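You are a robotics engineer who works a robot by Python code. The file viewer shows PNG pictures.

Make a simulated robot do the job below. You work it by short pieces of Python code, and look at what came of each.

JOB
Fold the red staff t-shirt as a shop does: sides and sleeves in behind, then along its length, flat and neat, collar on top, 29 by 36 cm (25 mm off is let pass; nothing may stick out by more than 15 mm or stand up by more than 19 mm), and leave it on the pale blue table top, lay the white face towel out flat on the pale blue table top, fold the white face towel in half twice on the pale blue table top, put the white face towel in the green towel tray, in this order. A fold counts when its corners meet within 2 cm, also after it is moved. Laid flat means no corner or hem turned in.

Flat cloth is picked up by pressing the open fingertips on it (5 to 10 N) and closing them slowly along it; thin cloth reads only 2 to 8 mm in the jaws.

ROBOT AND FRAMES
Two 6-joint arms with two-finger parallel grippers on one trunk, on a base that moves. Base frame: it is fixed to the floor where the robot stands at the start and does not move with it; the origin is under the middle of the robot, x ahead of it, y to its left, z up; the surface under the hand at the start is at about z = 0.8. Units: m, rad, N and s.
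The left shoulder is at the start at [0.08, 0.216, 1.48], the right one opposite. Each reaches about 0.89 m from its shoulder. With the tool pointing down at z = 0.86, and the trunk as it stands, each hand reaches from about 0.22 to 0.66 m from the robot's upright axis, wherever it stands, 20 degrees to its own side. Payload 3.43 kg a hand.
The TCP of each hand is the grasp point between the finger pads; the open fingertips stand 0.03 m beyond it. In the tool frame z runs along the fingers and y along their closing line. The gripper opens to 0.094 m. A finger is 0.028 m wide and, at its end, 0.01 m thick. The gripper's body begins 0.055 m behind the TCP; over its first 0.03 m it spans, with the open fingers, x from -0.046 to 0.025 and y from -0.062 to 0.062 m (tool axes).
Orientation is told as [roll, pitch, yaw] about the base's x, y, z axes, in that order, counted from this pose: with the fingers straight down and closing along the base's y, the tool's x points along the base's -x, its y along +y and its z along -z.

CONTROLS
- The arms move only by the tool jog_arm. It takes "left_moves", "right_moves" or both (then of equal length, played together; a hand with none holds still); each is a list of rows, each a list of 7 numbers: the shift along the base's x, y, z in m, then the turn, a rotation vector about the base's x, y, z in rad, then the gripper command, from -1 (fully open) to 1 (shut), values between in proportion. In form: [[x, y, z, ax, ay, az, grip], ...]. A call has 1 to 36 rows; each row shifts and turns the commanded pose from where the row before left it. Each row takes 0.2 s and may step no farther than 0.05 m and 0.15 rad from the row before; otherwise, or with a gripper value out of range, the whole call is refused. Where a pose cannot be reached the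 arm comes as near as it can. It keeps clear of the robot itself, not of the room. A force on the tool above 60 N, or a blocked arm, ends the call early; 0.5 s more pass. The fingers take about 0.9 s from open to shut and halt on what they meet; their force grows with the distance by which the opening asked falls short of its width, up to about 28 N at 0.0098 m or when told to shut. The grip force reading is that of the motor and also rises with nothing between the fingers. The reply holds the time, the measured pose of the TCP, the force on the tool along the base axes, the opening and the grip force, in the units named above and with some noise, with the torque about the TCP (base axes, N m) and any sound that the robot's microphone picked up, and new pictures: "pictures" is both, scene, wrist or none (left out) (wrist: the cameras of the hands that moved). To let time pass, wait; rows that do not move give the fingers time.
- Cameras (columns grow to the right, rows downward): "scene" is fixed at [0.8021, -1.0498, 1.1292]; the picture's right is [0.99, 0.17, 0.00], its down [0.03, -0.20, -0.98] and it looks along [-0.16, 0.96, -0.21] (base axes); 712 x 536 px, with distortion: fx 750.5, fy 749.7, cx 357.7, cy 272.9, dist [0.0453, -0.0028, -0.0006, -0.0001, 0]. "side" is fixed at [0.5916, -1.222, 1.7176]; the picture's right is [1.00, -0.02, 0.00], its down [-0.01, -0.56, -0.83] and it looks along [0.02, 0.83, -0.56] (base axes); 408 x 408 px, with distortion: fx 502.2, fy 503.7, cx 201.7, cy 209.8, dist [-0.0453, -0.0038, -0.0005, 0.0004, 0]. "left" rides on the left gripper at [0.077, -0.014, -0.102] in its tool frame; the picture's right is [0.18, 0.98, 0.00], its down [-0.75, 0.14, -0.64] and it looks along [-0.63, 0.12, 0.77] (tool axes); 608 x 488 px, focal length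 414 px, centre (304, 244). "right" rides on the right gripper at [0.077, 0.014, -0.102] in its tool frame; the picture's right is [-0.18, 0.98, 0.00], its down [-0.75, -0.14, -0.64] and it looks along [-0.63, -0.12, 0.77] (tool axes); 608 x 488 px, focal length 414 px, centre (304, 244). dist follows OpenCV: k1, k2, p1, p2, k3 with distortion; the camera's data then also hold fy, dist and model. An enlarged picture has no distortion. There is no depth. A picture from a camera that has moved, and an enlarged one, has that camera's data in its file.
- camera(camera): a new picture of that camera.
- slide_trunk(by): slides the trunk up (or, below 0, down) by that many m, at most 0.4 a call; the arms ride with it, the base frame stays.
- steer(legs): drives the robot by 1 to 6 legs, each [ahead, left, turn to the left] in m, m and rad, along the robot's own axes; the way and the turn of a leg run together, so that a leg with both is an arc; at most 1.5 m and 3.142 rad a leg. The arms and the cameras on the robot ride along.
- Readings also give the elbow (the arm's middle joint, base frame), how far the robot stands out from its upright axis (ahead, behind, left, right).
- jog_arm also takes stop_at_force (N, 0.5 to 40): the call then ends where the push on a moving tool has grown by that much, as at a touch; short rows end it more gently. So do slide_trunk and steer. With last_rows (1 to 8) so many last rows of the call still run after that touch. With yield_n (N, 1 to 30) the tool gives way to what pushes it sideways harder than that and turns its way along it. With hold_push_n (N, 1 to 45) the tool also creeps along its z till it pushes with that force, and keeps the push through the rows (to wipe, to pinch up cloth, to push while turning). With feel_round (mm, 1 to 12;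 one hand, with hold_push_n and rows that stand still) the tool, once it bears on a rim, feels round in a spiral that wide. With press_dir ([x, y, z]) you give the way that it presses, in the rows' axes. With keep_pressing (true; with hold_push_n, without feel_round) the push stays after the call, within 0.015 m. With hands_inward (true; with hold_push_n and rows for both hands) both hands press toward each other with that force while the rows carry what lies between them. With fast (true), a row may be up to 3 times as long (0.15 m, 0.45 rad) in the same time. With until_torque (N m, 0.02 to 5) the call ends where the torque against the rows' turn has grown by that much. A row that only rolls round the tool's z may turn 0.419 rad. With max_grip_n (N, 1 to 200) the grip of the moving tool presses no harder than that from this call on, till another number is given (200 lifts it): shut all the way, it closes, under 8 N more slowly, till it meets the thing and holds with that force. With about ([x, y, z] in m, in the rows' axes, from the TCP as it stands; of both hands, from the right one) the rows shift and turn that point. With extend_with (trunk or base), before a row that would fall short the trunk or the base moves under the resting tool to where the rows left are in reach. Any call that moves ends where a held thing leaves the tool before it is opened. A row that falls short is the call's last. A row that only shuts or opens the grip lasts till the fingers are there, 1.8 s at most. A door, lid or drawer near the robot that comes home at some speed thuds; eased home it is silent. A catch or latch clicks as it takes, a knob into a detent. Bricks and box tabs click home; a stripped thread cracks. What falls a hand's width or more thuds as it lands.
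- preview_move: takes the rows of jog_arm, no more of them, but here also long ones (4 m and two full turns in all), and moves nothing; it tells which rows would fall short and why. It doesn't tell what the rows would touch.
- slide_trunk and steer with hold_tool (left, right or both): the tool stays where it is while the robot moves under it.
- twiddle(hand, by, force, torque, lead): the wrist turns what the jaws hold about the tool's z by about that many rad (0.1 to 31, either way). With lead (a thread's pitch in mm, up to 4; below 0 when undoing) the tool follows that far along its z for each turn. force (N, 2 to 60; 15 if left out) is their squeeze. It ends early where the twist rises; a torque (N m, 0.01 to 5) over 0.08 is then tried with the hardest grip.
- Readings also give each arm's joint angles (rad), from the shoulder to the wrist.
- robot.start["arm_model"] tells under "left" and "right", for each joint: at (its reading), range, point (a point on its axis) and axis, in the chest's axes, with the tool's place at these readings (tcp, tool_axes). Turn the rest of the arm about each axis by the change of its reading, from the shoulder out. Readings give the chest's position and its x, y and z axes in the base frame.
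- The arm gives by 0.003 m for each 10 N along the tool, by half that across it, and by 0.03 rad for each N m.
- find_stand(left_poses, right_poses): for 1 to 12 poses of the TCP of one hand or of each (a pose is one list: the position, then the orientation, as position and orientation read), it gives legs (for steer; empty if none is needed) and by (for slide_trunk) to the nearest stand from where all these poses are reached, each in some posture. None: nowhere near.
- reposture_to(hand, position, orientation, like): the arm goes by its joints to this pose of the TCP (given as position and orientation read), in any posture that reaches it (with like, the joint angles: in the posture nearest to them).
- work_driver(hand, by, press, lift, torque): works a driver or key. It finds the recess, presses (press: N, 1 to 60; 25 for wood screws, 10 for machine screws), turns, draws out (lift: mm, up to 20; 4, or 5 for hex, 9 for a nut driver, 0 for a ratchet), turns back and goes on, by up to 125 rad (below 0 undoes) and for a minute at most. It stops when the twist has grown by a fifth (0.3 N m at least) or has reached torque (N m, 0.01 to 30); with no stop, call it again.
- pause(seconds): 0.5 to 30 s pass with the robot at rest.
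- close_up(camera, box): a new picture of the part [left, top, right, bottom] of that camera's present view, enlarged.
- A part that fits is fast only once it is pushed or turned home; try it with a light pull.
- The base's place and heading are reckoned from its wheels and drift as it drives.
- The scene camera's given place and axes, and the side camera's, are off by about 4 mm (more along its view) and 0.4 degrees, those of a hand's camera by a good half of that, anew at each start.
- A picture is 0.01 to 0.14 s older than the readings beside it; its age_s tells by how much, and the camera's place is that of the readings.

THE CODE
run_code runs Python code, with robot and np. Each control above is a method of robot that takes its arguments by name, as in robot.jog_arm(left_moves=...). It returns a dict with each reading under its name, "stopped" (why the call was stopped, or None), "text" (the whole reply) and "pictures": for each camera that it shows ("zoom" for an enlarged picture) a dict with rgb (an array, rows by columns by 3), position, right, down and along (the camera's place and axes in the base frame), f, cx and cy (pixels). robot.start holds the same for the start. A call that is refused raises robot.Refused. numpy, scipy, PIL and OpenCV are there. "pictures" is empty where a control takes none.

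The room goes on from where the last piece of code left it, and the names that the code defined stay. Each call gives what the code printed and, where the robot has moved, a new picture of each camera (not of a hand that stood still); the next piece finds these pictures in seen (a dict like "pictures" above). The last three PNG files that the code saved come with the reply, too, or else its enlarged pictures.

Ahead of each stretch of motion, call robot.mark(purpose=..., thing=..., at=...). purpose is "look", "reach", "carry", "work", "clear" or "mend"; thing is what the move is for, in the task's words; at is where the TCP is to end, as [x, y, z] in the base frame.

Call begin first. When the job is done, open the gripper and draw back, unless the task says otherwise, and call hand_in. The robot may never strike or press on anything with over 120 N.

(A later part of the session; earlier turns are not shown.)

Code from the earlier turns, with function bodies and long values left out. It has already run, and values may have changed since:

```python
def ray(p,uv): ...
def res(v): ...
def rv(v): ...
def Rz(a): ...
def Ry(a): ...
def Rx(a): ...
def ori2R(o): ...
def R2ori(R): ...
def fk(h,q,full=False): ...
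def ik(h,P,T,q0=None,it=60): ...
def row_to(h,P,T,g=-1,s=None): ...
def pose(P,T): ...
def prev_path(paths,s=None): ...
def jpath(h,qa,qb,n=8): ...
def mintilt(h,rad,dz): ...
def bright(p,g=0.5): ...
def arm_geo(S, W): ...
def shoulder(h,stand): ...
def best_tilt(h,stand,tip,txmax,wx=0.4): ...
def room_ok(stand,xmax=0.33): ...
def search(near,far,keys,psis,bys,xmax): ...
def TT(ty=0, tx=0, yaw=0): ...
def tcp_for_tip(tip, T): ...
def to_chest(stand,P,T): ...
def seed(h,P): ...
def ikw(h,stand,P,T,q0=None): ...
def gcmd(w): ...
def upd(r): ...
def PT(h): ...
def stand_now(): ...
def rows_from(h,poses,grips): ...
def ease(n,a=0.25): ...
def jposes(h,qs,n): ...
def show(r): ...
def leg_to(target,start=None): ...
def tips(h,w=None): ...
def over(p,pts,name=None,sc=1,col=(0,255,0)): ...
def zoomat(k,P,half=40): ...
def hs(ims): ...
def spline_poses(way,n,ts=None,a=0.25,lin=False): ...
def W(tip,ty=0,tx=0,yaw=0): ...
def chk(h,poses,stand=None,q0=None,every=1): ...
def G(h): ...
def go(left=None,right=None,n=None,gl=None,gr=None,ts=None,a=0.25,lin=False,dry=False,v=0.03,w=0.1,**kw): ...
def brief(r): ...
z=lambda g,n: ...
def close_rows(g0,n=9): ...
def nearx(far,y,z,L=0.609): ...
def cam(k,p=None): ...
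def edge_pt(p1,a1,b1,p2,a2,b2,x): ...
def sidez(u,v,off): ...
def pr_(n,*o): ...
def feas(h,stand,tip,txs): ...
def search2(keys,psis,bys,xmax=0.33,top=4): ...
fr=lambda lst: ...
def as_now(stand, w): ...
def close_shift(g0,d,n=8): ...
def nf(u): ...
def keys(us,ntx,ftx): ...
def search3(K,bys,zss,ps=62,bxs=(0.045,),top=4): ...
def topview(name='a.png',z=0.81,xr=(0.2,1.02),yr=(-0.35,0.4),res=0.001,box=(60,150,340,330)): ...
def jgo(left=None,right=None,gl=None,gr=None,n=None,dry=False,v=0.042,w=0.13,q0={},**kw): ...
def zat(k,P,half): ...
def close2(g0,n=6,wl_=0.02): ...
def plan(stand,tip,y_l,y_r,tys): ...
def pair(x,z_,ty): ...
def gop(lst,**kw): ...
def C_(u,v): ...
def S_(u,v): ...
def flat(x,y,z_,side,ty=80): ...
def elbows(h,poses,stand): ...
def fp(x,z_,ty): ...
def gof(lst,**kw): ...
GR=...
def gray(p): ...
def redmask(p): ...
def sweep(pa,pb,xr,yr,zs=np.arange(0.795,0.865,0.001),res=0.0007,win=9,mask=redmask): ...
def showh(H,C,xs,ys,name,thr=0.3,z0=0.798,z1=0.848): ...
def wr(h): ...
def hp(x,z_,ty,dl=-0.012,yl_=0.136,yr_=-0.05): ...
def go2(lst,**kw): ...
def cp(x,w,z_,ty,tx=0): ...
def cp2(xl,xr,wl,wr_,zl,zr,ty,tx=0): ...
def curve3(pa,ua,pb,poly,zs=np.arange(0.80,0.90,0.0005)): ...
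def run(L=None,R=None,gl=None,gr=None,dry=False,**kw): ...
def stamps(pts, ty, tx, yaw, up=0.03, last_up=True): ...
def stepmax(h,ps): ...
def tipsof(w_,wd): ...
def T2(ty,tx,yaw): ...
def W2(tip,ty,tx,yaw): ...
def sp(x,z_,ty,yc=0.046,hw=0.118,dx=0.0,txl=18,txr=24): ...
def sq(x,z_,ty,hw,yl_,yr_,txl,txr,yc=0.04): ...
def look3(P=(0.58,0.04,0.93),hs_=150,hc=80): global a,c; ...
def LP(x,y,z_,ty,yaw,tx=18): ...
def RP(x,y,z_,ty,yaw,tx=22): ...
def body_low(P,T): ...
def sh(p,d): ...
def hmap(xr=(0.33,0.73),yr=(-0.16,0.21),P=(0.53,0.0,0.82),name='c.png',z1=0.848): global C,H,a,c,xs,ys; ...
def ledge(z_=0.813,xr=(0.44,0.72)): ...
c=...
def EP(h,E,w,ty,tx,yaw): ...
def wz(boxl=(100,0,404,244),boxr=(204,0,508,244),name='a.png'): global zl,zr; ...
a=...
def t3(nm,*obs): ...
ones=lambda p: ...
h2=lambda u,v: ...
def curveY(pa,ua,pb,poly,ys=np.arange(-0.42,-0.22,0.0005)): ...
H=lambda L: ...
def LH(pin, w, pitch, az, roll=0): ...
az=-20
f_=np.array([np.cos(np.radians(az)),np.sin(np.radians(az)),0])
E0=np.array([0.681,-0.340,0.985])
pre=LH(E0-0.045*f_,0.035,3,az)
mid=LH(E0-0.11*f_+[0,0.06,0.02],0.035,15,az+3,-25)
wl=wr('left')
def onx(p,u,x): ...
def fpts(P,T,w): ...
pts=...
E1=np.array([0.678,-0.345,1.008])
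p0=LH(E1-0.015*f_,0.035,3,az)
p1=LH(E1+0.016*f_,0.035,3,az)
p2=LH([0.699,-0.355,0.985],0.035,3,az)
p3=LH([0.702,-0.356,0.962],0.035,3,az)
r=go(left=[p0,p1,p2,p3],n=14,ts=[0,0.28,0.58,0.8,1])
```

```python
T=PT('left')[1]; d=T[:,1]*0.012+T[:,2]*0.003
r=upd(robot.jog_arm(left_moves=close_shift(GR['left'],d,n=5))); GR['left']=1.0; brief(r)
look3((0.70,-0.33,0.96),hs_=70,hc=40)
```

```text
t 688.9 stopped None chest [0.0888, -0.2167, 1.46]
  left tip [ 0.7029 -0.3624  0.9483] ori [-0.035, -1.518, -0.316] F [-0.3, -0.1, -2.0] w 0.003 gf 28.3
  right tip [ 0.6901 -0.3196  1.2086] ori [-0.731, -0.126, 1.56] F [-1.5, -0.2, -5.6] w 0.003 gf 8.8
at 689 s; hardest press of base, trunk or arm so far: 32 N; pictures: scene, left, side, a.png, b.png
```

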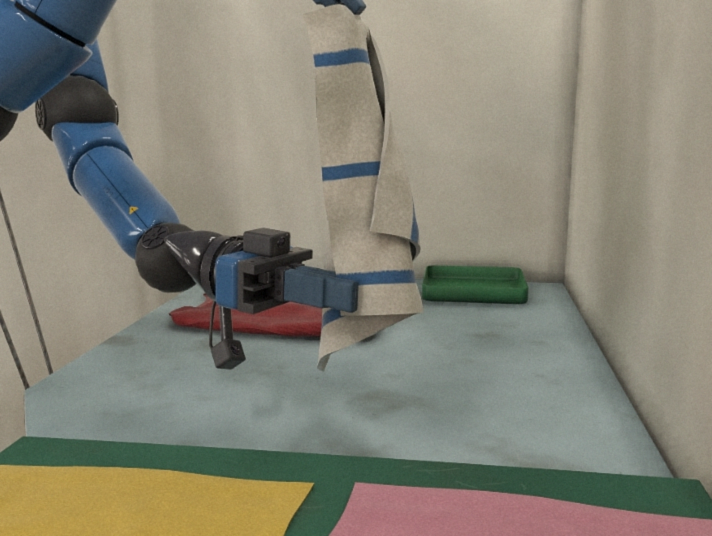

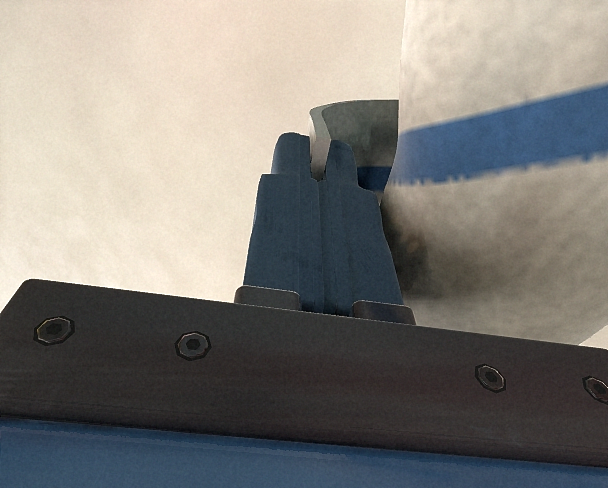

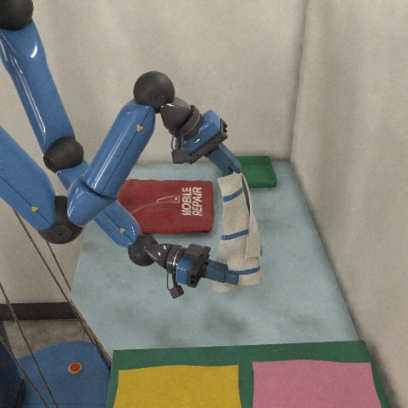

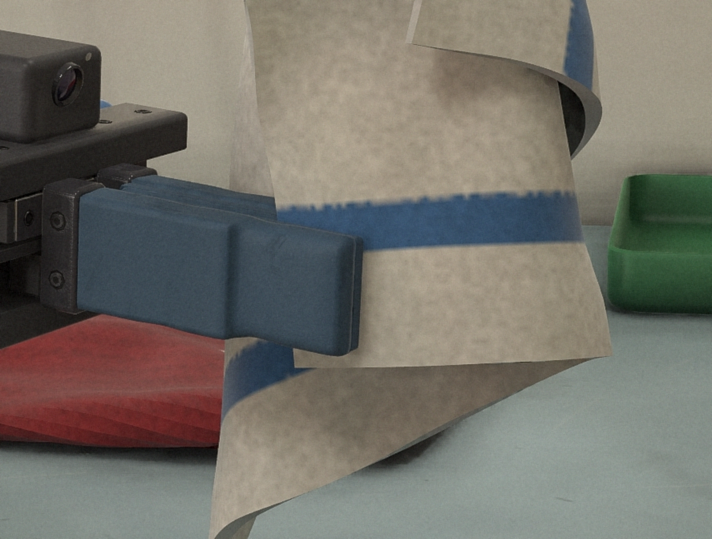

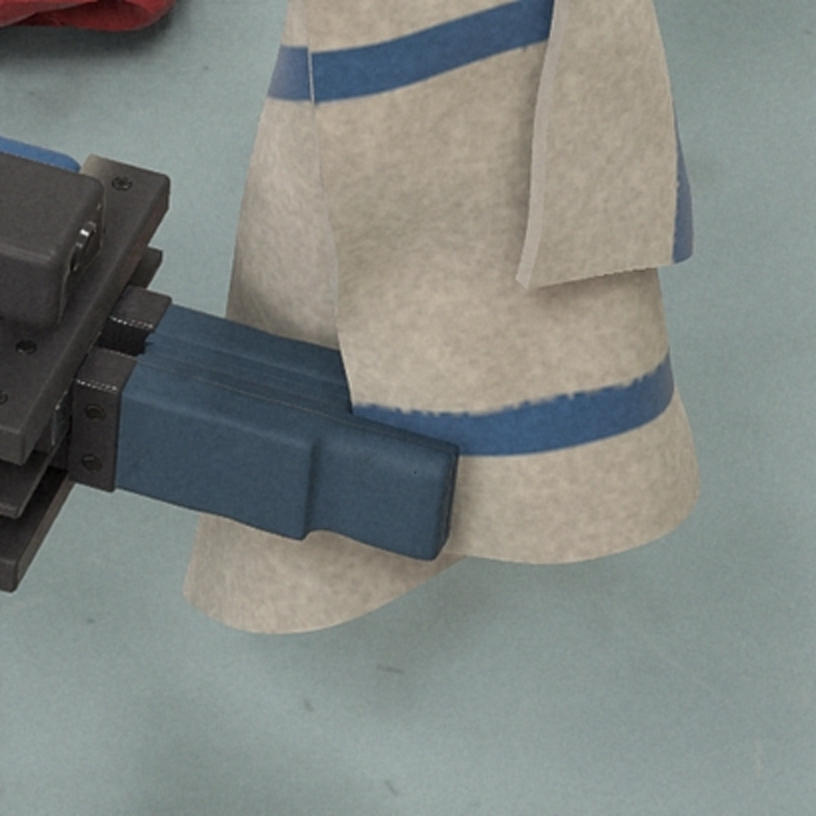

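```python
def TIP(h): P,T=PT(h); return P+0.03*T[:,2]
def frame(tip,f,xax):
    xax=np.array(xax,float); xax/=np.linalg.norm(xax); f=np.array(f,float); f=f-xax*(f@xax); f/=np.linalg.norm(f)
    T=np.stack([xax,np.cross(f,xax),f],1); return (np.array(tip,float)-0.03*f,T)
print(TIP('left'),TIP('right'),np.linalg.norm(TIP('left')-TIP('right')))
Rt=[(0.69,-0.32,1.205),(0.69,-0.32,1.195),(0.68,-0.318,1.15),(0.665,-0.315,1.10)]
Ro=[(38,10,65),(30,20,38),(24,32,10),(20,40,-12)]
rel=np.array([(-0.055,-0.012,-0.228),(-0.085,0.09,-0.195),(-0.06,0.19,-0.115),(-0.022,0.238,0.012)])
fs=[(0.8,-0.5,-0.18),(0.7,-0.45,-0.54),(0.66,-0.22,-0.72),(0.66,0.0,-0.75)]
xs=[rel[0]+[0.03,0,0],rel[1]+[0.02,0,0],rel[2]+[0.02,0,0],(0,1,0)]
Rw=[W2(t,*o) for t,o in zip(Rt,Ro)]; Lw=[frame(np.array(t)+d,f,x) for t,d,f,x in zip(Rt,rel,fs,xs)]
print(np.linalg.norm(rel,axis=1)); print(Lw[-1][1].round(2),T2(42,0,-90).round(2))
go(left=Lw,right=Rw,dry=True,v=0.035,w=0.13)
pl=spline_poses([PT('left')]+Lw,20); pr=spline_poses([PT('right')]+Rw,20)
print([round(float(np.linalg.norm(l[0]+0.03*l[1][:,2]-r_[0]-0.03*r_[1][:,2])),3) for l,r_ in zip(pl,pr)])
```

```text
[ 0.70293117 -0.36240213  0.96181782] [ 0.69005757 -0.3196096   1.21034185] 0.2525096531592601
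[0.23484676 0.23097619 0.23005434 0.23931569]
[[ 0.    0.75  0.66]
 [ 1.   -0.    0.  ]
 [ 0.    0.66 -0.75]] [[-0.    0.74  0.67]
 [ 1.    0.    0.  ]
 [-0.    0.67 -0.74]]
left err 0.0848 J1 -0.74..0.02 elbow 0.93..2.23 roll -2.86..-2.25 wrist -0.48..1.57 J7 1.55..2.93
right err 0.0001 J1 -0.24..0.09 elbow 1.83..2.18 roll -0.08..0.74 wrist -1.95..-1.79 J7 -1.30..0.31
n 25 left hand would fall short: row 9, 10, 11, 12, 13, 14, 15, 16, 17, 18, 19, 20, 21, 22, 23 (row 9: the arm can't take that pose from this posture; short by 0.007 m and 0.035 rad; another posture of the arm reaches the last pose; with extend_with the robot looks for a place from which the rows are in reach)
[0.252, 0.25, 0.247, 0.243, 0.239, 0.234, 0.231, 0.229, 0.23, 0.231, 0.23, 0.23, 0.23, 0.23, 0.23, 0.23, 0.233, 0.235, 0.238, 0.239]
at 689 s; hardest press of base, trunk or arm so far: 32 N; pictures: scene, side
```

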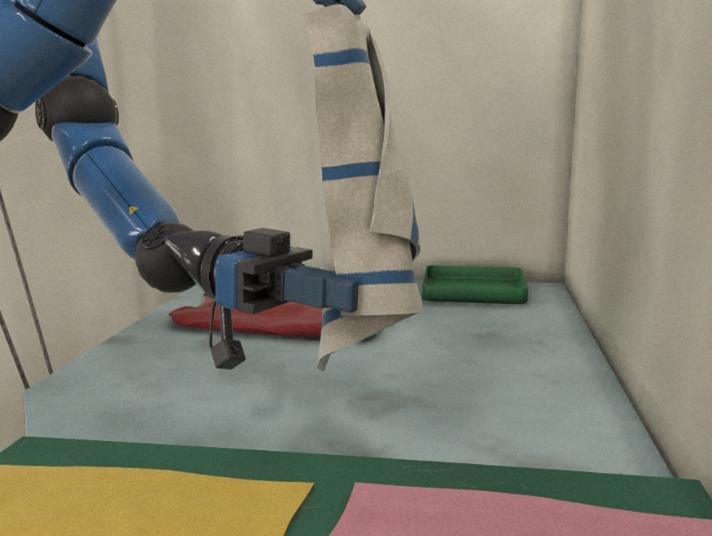

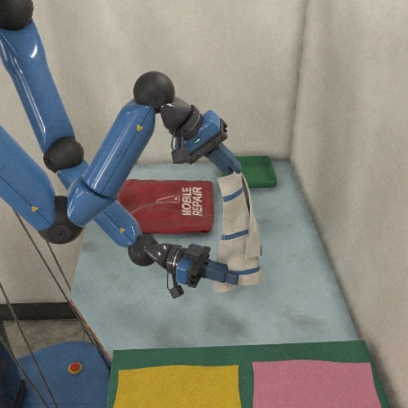

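```python
fs=[(0.96,-0.2,-0.15),(0.9,-0.08,-0.4),(0.78,-0.05,-0.62),(0.66,0.0,-0.75)]
Lw=[frame(np.array(t)+d,f,x) for t,d,f,x in zip(Rt,rel,fs,xs)]
go(left=Lw,right=Rw,dry=True,v=0.035,w=0.13)
pl=spline_poses([PT('left')]+Lw,20); pr=spline_poses([PT('right')]+Rw,20)
print(chk('left',pl).round(2))
print(np.hstack([elbows('left',pl,stand_now()),elbows('right',pr,stand_now())])[::3])
```

```text
left err 0.0001 J1 -0.88..-0.23 elbow 0.92..2.22 roll -2.20..-0.07 wrist -1.60..-0.50 J7 -1.40..2.30
right err 0.0001 J1 -0.24..0.09 elbow 1.83..2.18 roll -0.08..0.74 wrist -1.94..-1.79 J7 -1.30..0.31
n 26 every row is in reach
left err 0.0001 J1 -0.88..-0.23 elbow 0.92..2.22 roll -2.19..-0.07 wrist -1.60..-0.50 J7 -1.40..2.29
[[-0.75  0.28  0.    0.92 -2.19 -0.5   2.29  0.  ]
 [-0.77  0.26  0.    0.96 -2.11 -0.54  2.23  0.  ]
 [-0.81  0.23  0.    1.02 -2.01 -0.58  2.15  0.  ]
 [-0.84  0.18  0.    1.09 -1.88 -0.63  2.05  0.  ]
 [-0.87  0.13  0.    1.19 -1.77 -0.66  1.95  0.  ]
 [-0.88  0.08  0.    1.28 -1.67 -0.67  1.85  0.  ]
 [-0.87  0.02  0.    1.41 -1.51 -0.66  1.64  0.  ]
 [-0.84 -0.06  0.    1.57 -1.28 -0.67  1.29  0.  ]
 [-0.8  -0.11  0.    1.7  -1.06 -0.72  0.93  0.  ]
 [-0.76 -0.15  0.    1.8  -0.93 -0.77  0.65  0.  ]
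 [-0.68 -0.19  0.    1.89 -0.79 -0.77  0.38  0.  ]
 [-0.56 -0.22  0.    1.97 -0.56 -0.76 -0.01  0.  ]
 [-0.43 -0.23  0.    2.04 -0.3  -0.8  -0.43  0.  ]
 [-0.34 -0.2   0.    2.1  -0.14 -0.92 -0.74  0.  ]
 [-0.29 -0.16  0.    2.14 -0.08 -1.06 -0.94  0.  ]
 [-0.25 -0.1   0.    2.18 -0.07 -1.23 -1.11  0.  ]
 [-0.24 -0.03  0.    2.2  -0.09 -1.37 -1.23  0.  ]
 [-0.23  0.02  0.    2.21 -0.11 -1.48 -1.31  0.  ]
 [-0.24  0.07  0.    2.22 -0.14 -1.56 -1.37  0.  ]
 [-0.24  0.09  0.    2.22 -0.15 -1.6  -1.4   0.  ]]
[[ 2.670e-01 -9.300e-02  1.122e+00  0.000e+00  3.350e-01 -3.900e-01
   1.138e+00  0.000e+00]
 [ 2.360e-01 -7.700e-02  1.111e+00  0.000e+00  3.390e-01 -3.940e-01
   1.140e+00  0.000e+00]
 [ 1.950e-01 -3.300e-02  1.098e+00  0.000e+00  3.500e-01 -4.030e-01
   1.145e+00  0.000e+00]
 [ 1.530e-01  1.200e-02  1.096e+00  0.000e+00  3.630e-01 -4.170e-01
   1.152e+00  0.000e+00]
 [ 1.260e-01  1.800e-02  1.099e+00  0.000e+00  3.510e-01 -4.320e-01
   1.144e+00  0.000e+00]
 [ 1.680e-01 -1.000e-03  1.096e+00  0.000e+00  3.320e-01 -4.400e-01
   1.134e+00  0.000e+00]
 [ 2.260e-01 -1.400e-02  1.101e+00  0.000e+00  3.190e-01 -4.430e-01
   1.128e+00  0.000e+00]]
at 689 s; hardest press of base, trunk or arm so far: 32 N; pictures: scene, side
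```

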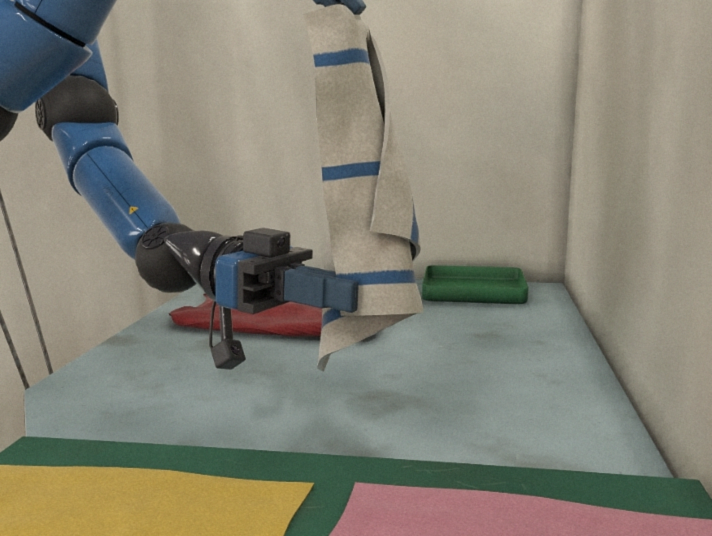

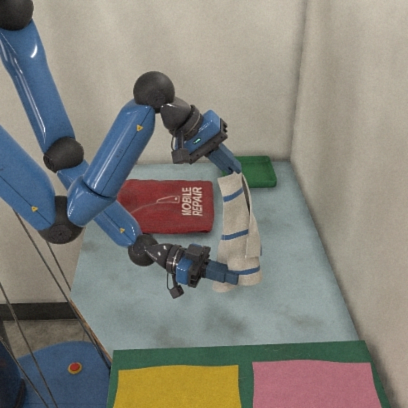

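```python
robot.mark(purpose='work',thing='white face towel',at=[float(v) for v in Lw[-1][0]])
r=go(left=Lw,right=Rw,v=0.035,w=0.13); brief(r)
look3((0.66,-0.22,0.97),hs_=200,hc=110)
```

```text
t 694.7 stopped None chest [0.089, -0.2168, 1.46]
  left tip [ 0.6433 -0.0771  1.1117] ori [0.719, 0.002, -1.569] F [1.4, -0.2, -1.8] w 0.003 gf 27.9
  right tip [ 0.6652 -0.3154  1.0965] ori [0.742, -0.213, -0.159] F [2.3, -0.6, -0.9] w 0.003 gf 9.1
at 696 s; hardest press of base, trunk or arm so far: 32 N; pictures: scene, right, left, side, a.png, b.png
```

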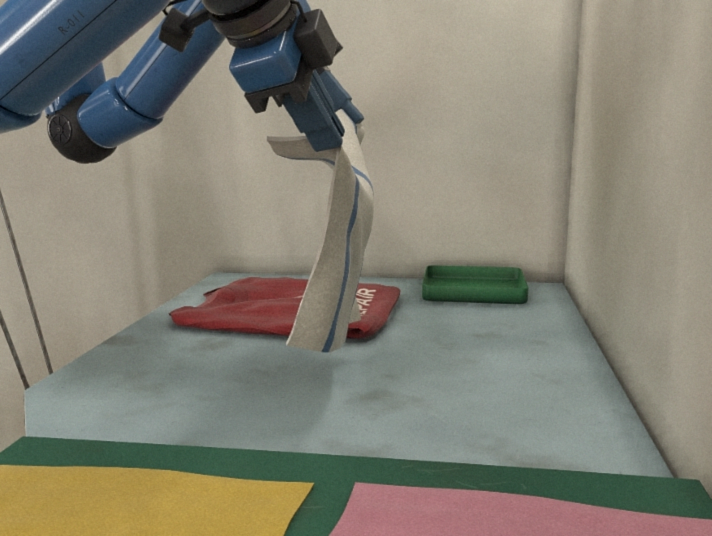

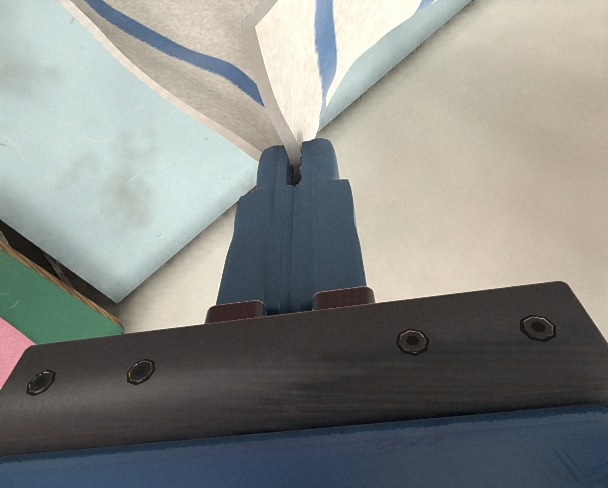

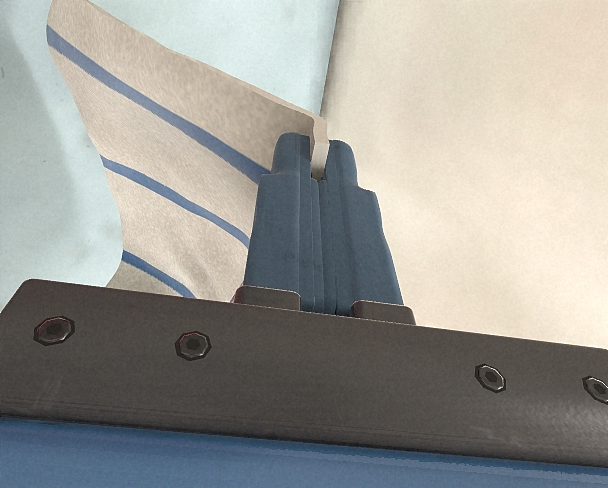

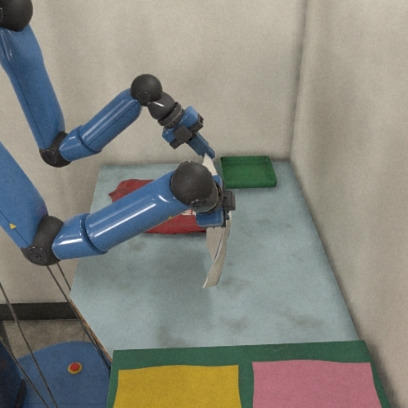

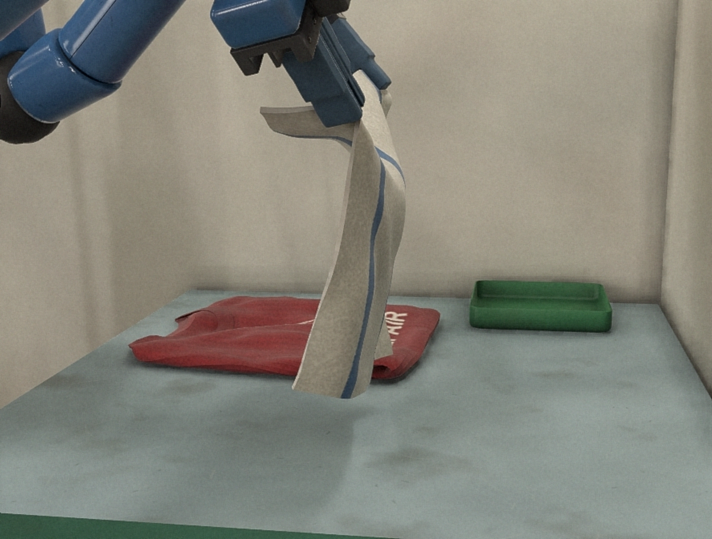

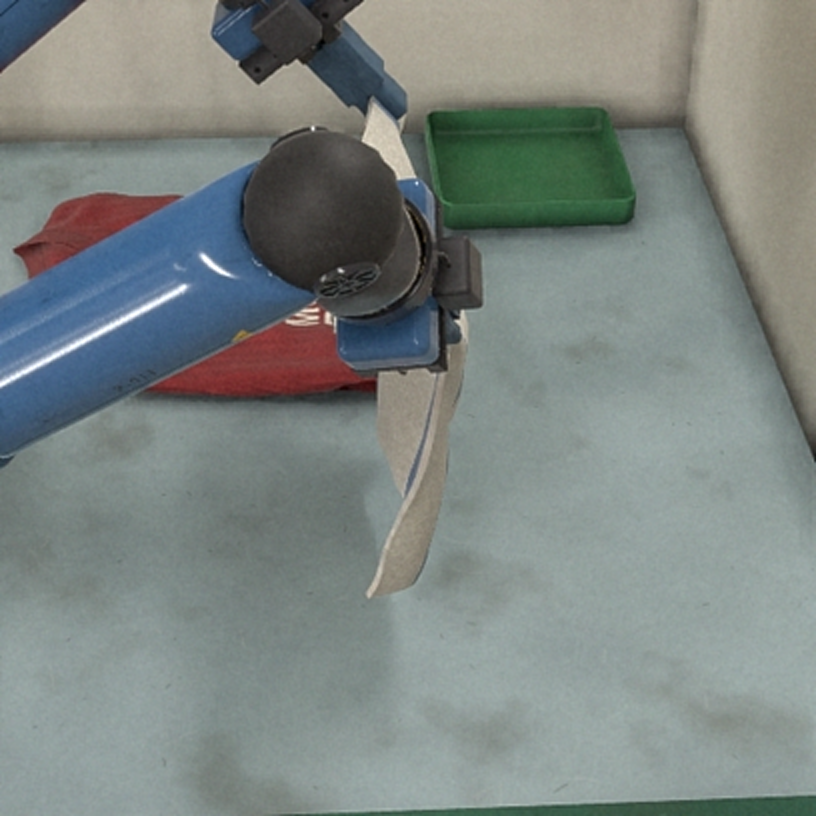

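```python
wl=wr('left'); wrr=wr('right')
Q=t3('Q',(a,(292,389)),(c,h2(368,597)))
Cc=t3('C',(a,(392,354)),(wl,(51,0)))
A_=t3('A',(a,(261,109)),(wrr,(249,27)))
t3('stripeQ',(a,(346,398)),(wl,(122,256)))
t3('stripeQ side',(a,(346,398)),(c,h2(420,583)))
print(TIP('left'),TIP('right'))
over(wl,[Q,Cc,A_],'a.png',2); over(wrr,[Q,Cc,A_],'b.png',2)
```

```text
Q [ 0.6305 -0.3236  0.8988] [0.7 0.4]
C [ 0.6528 -0.0825  0.8569] [15.6 23.9]
A [ 0.6095 -0.3205  1.1007] [ 3.7 11.4]
stripeQ [ 0.6592 -0.3025  0.8858] [10.5  8.6]
stripeQ side [ 0.6654 -0.2963  0.8849] [0.8 0.4]
[ 0.64325886 -0.07711936  1.1117261 ] [ 0.66522551 -0.31542296  1.09938619]
at 696 s; hardest press of base, trunk or arm so far: 32 N; pictures: a.png, b.png
```

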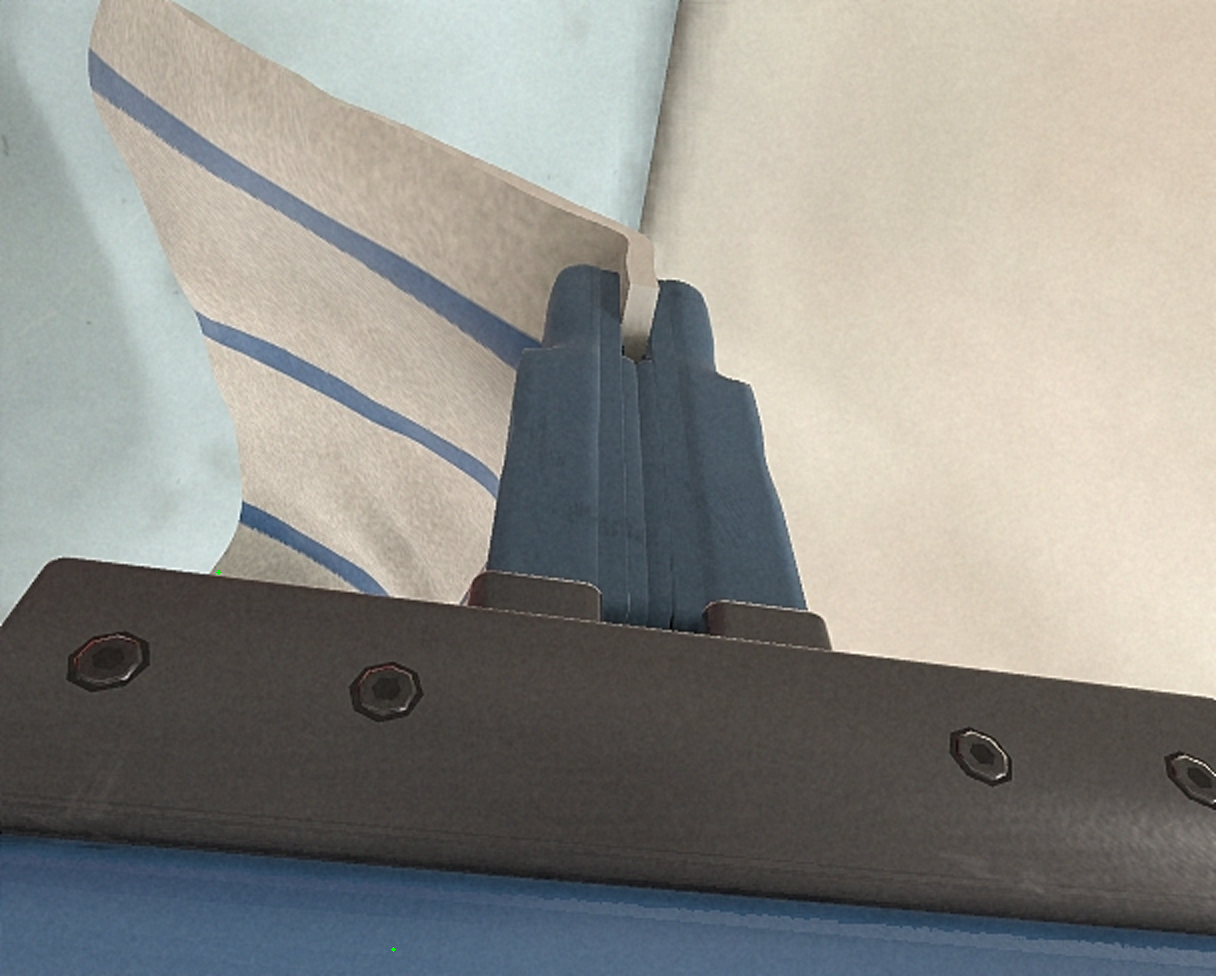

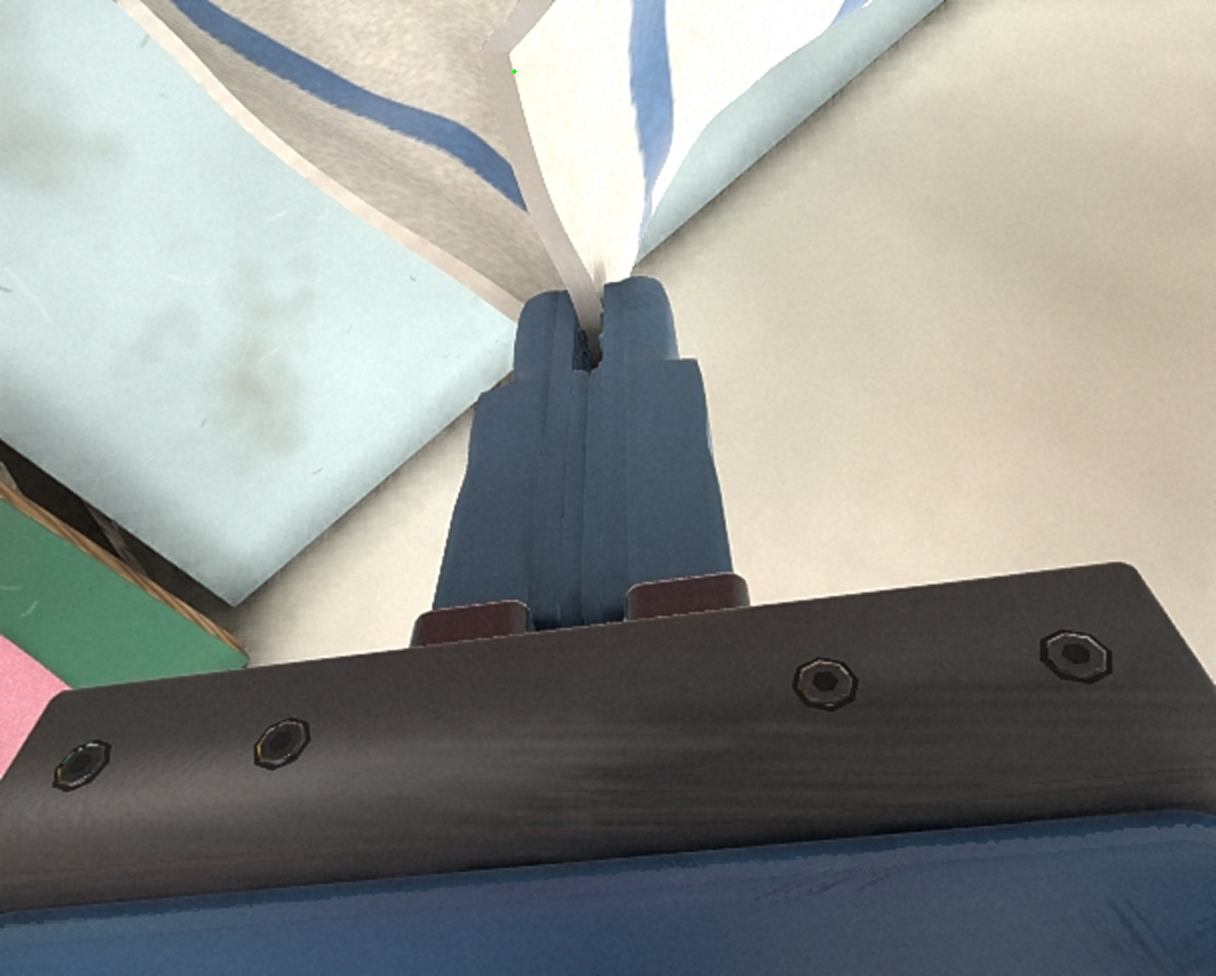

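```python
xz=np.array([(0.688,1.096),(0.733,1.080),(0.692,1.054),(0.651,1.028),(0.614,0.997),(0.580,0.963),(0.550,0.926),(0.525,0.890),(0.504,0.860),(0.488,0.838),(0.476,0.824),(0.468,0.817),(0.464,0.814)])
n=len(xz); u=np.arange(1,n+1)/n
Lp=[W2((x,-0.077+0.008*min(1,2*t),z_),41.4+9*t,0,-90) for (x,z_),t in zip(xz,u)]
Rp=[W2((x+0.022+0.015*t,-0.3154,z_-0.013*(1-t**2)),20-10*t,40+8*min(1,2*t),-12+4*t) for (x,z_),t in zip(xz,u)]
chk('left',Lp); chk('right',Rp)
print(body_low(*Lp[-1]),body_low(*Rp[-1]),Rp[-1][1].round(2))
for h,ps in (('left',Lp),('right',Rp)):
    A2=np.array(rows_from(h,ps,[1]*n)); print(np.linalg.norm(A2[:,:3],axis=1).round(4))
run(Lp,Rp,dry=True)
```

```text
left err 0.0001 J1 -0.54..-0.19 elbow 1.66..2.06 roll -0.89..-0.12 wrist -1.49..-0.53 J7 -1.42..-0.40
right err 0.0001 J1 0.09..0.20 elbow 1.33..1.60 roll 0.75..0.87 wrist -1.71..-1.40 J7 -0.34..0.23
[ 0.359 -0.115  0.82 ] [ 0.466 -0.417  0.822] [[-0.99  0.01  0.12]
 [ 0.09  0.66  0.74]
 [-0.07  0.75 -0.66]]
[0.0472 0.0476 0.0489 0.0489 0.0486 0.0485 0.048  0.0442 0.037  0.0276
 0.0188 0.011  0.0054]
[0.0492 0.0493 0.0472 0.0471 0.0469 0.0467 0.0461 0.042  0.0347 0.0251
 0.0162 0.0084 0.0028]
n 13 every row is in reach
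at 696 s; hardest press of base, trunk or arm so far: 32 N; pictures: scene, side
```

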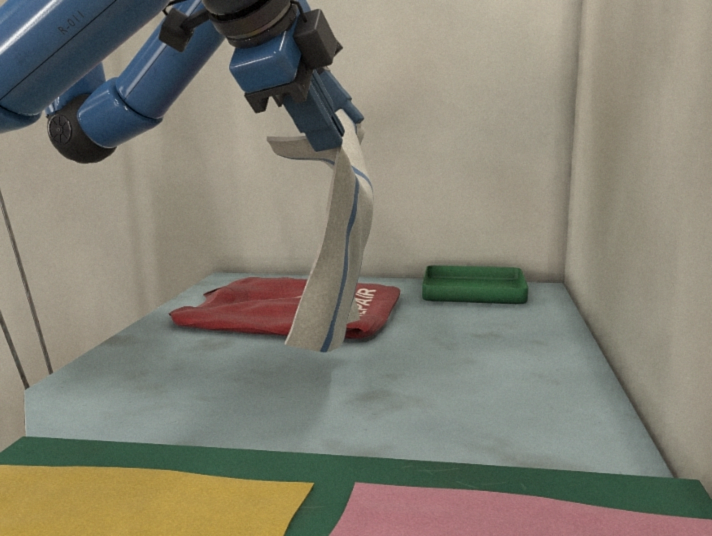

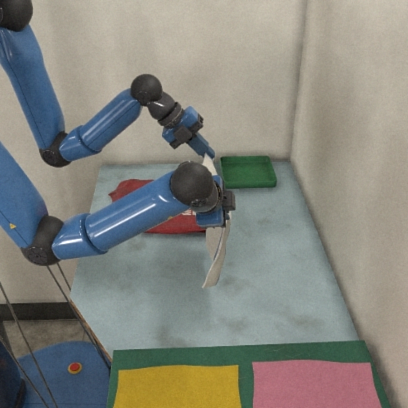

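```python
robot.mark(purpose='carry',thing='white face towel',at=[float(v) for v in Lp[-1][0]])
r=run(Lp,Rp); brief(r)
look3((0.58,-0.2,0.82),hs_=130,hc=80)
```

```text
t 699.7 stopped None chest [0.0887, -0.2168, 1.46]
  left tip [ 0.4637 -0.0694  0.8137] ori [0.885, -0.002, -1.578] F [0.6, 0.6, 0.0] w 0.003 gf 27.9
  right tip [ 0.5007 -0.3155  0.8136] ori [0.85, -0.072, -0.101] F [2.1, 0.6, -2.2] w 0.003 gf 8.5
at 700 s; hardest press of base, trunk or arm so far: 32 N; pictures: scene, right, left, side, a.png, b.png
```

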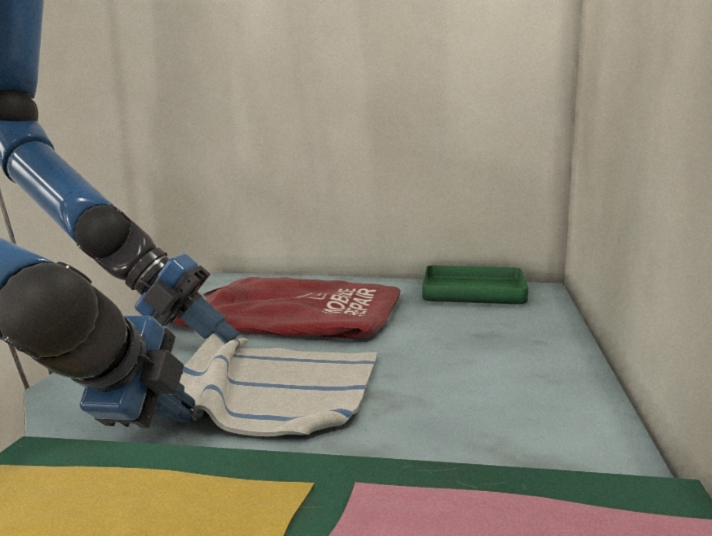

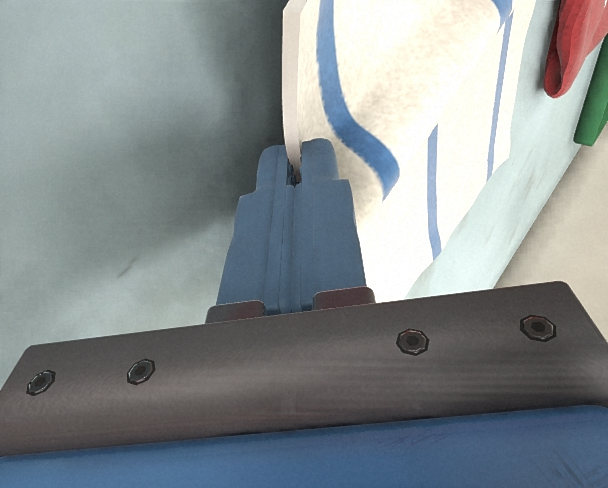

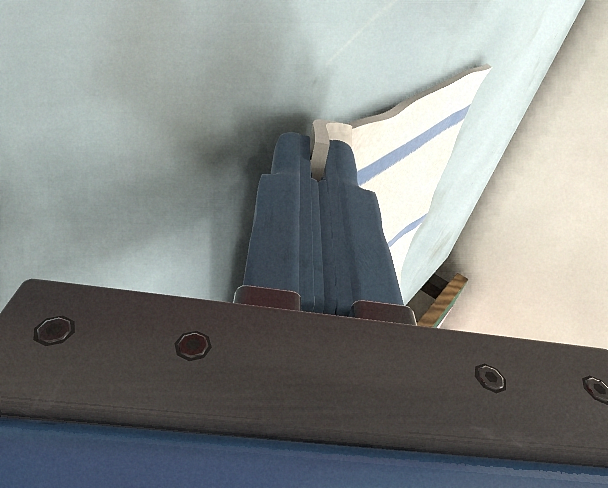

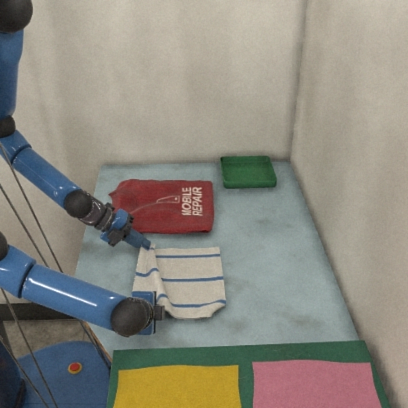

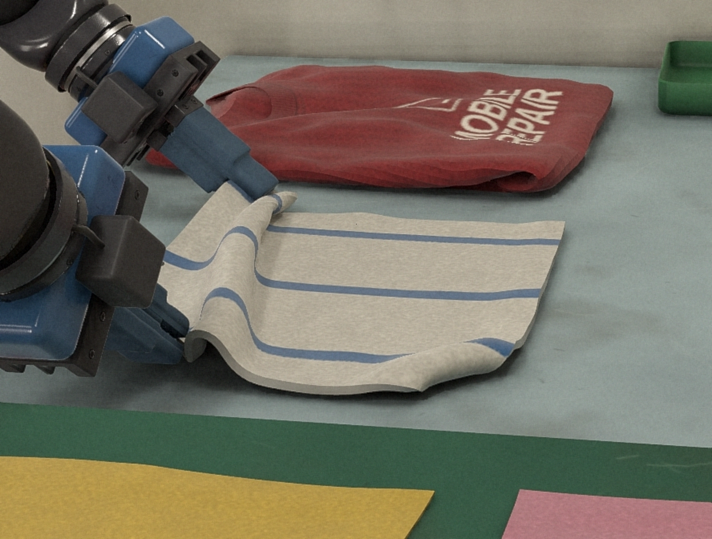

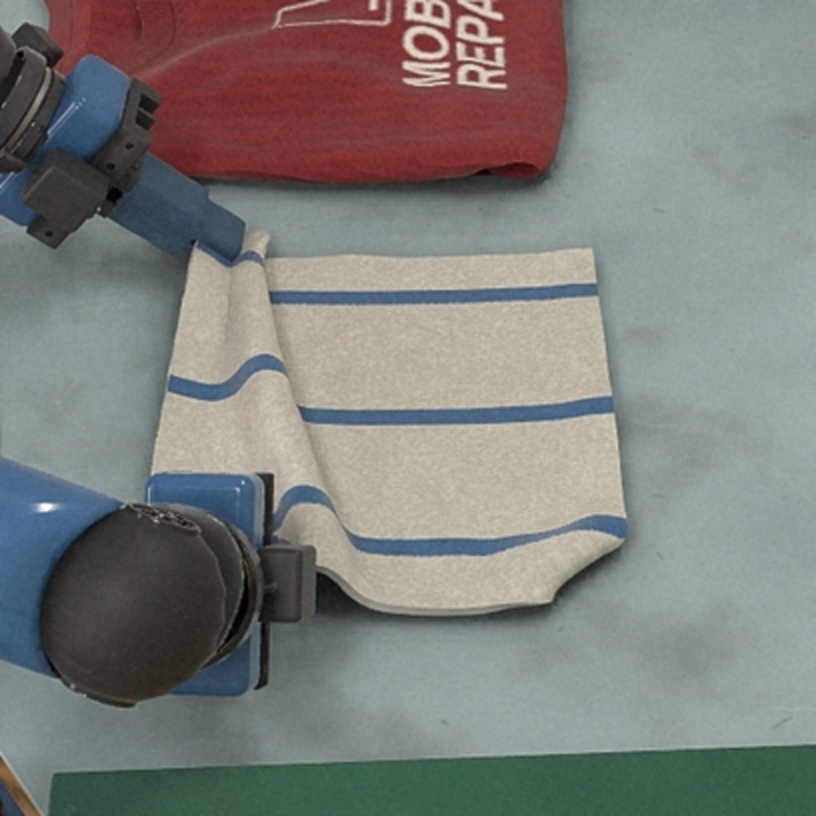

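```python
look3((0.66,-0.30,0.81),hs_=40,hc=34)
topview('c.png',z=0.802,xr=(0.25,0.85),yr=(-0.45,0.1),res=0.0008,box=(70,190,270,350))
```

```text
at 700 s; hardest press of base, trunk or arm so far: 32 N; pictures: a.png, b.png, c.png
```

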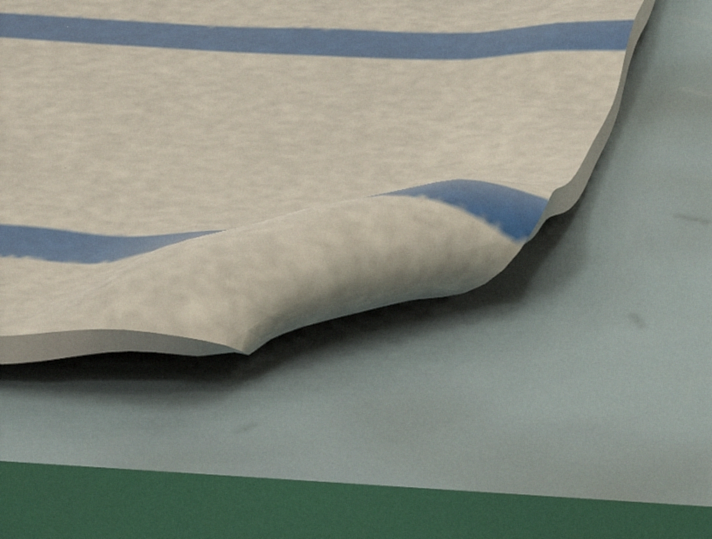

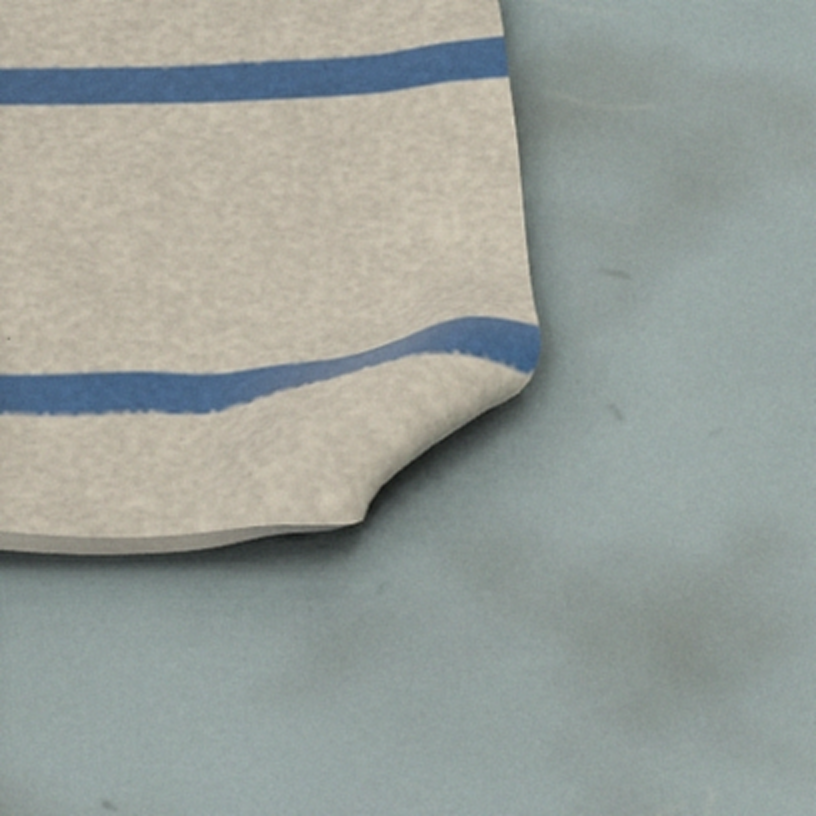

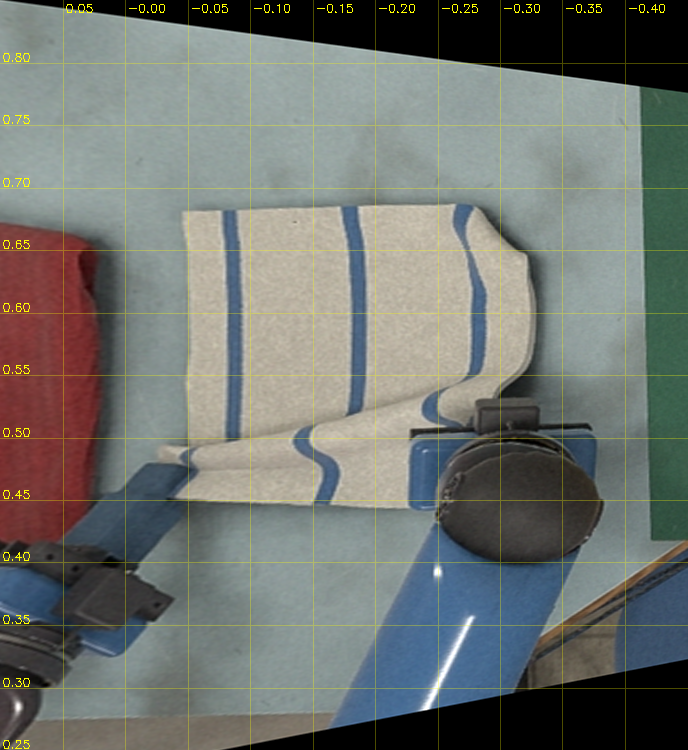

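```python
Lw=[W2((0.490,-0.071,0.905),48,0,-90),W2((0.585,-0.073,0.992),48,0,-90)]
Rw=[W2((0.530,-0.315,0.915),10,56,-8),W2((0.625,-0.315,1.025),10,68,-8)]
robot.mark(purpose='mend',thing='white face towel',at=[float(v) for v in Rw[-1][0]])
pl=spline_poses([PT('left')]+Lw,10); pr=spline_poses([PT('right')]+Rw,10); chk('left',pl); chk('right',pr)
print([body_low(*p).tolist() for p in pr[:5]])
r=go(left=Lw,right=Rw,v=0.035,w=0.12); brief(r)
look3((0.64,-0.22,0.90),hs_=130,hc=80)
```

```text
left err 0.0000 J1 -0.53..-0.30 elbow 1.69..2.11 roll -0.85..-0.25 wrist -1.03..-0.53 J7 -1.25..-0.44
right err 0.0000 J1 0.20..0.24 elbow 1.37..1.55 roll 0.87..1.20 wrist -1.75..-1.42 J7 -0.32..-0.02
[[0.465, -0.417, 0.83], [0.468, -0.418, 0.845], [0.476, -0.418, 0.866], [0.486, -0.418, 0.887], [0.497, -0.418, 0.909]]
t 702.4 stopped None chest [0.0888, -0.2167, 1.46]
  left tip [ 0.5849 -0.0731  0.9924] ori [0.836, 0.002, -1.569] F [-0.9, 0.6, -1.2] w 0.003 gf 28.3
  right tip [ 0.6251 -0.3143  1.0244] ori [1.194, -0.047, -0.051] F [0.4, -0.2, -2.8] w 0.003 gf 8.6
at 704 s; hardest press of base, trunk or arm so far: 32 N; pictures: scene, right, left, side, a.png, b.png
```

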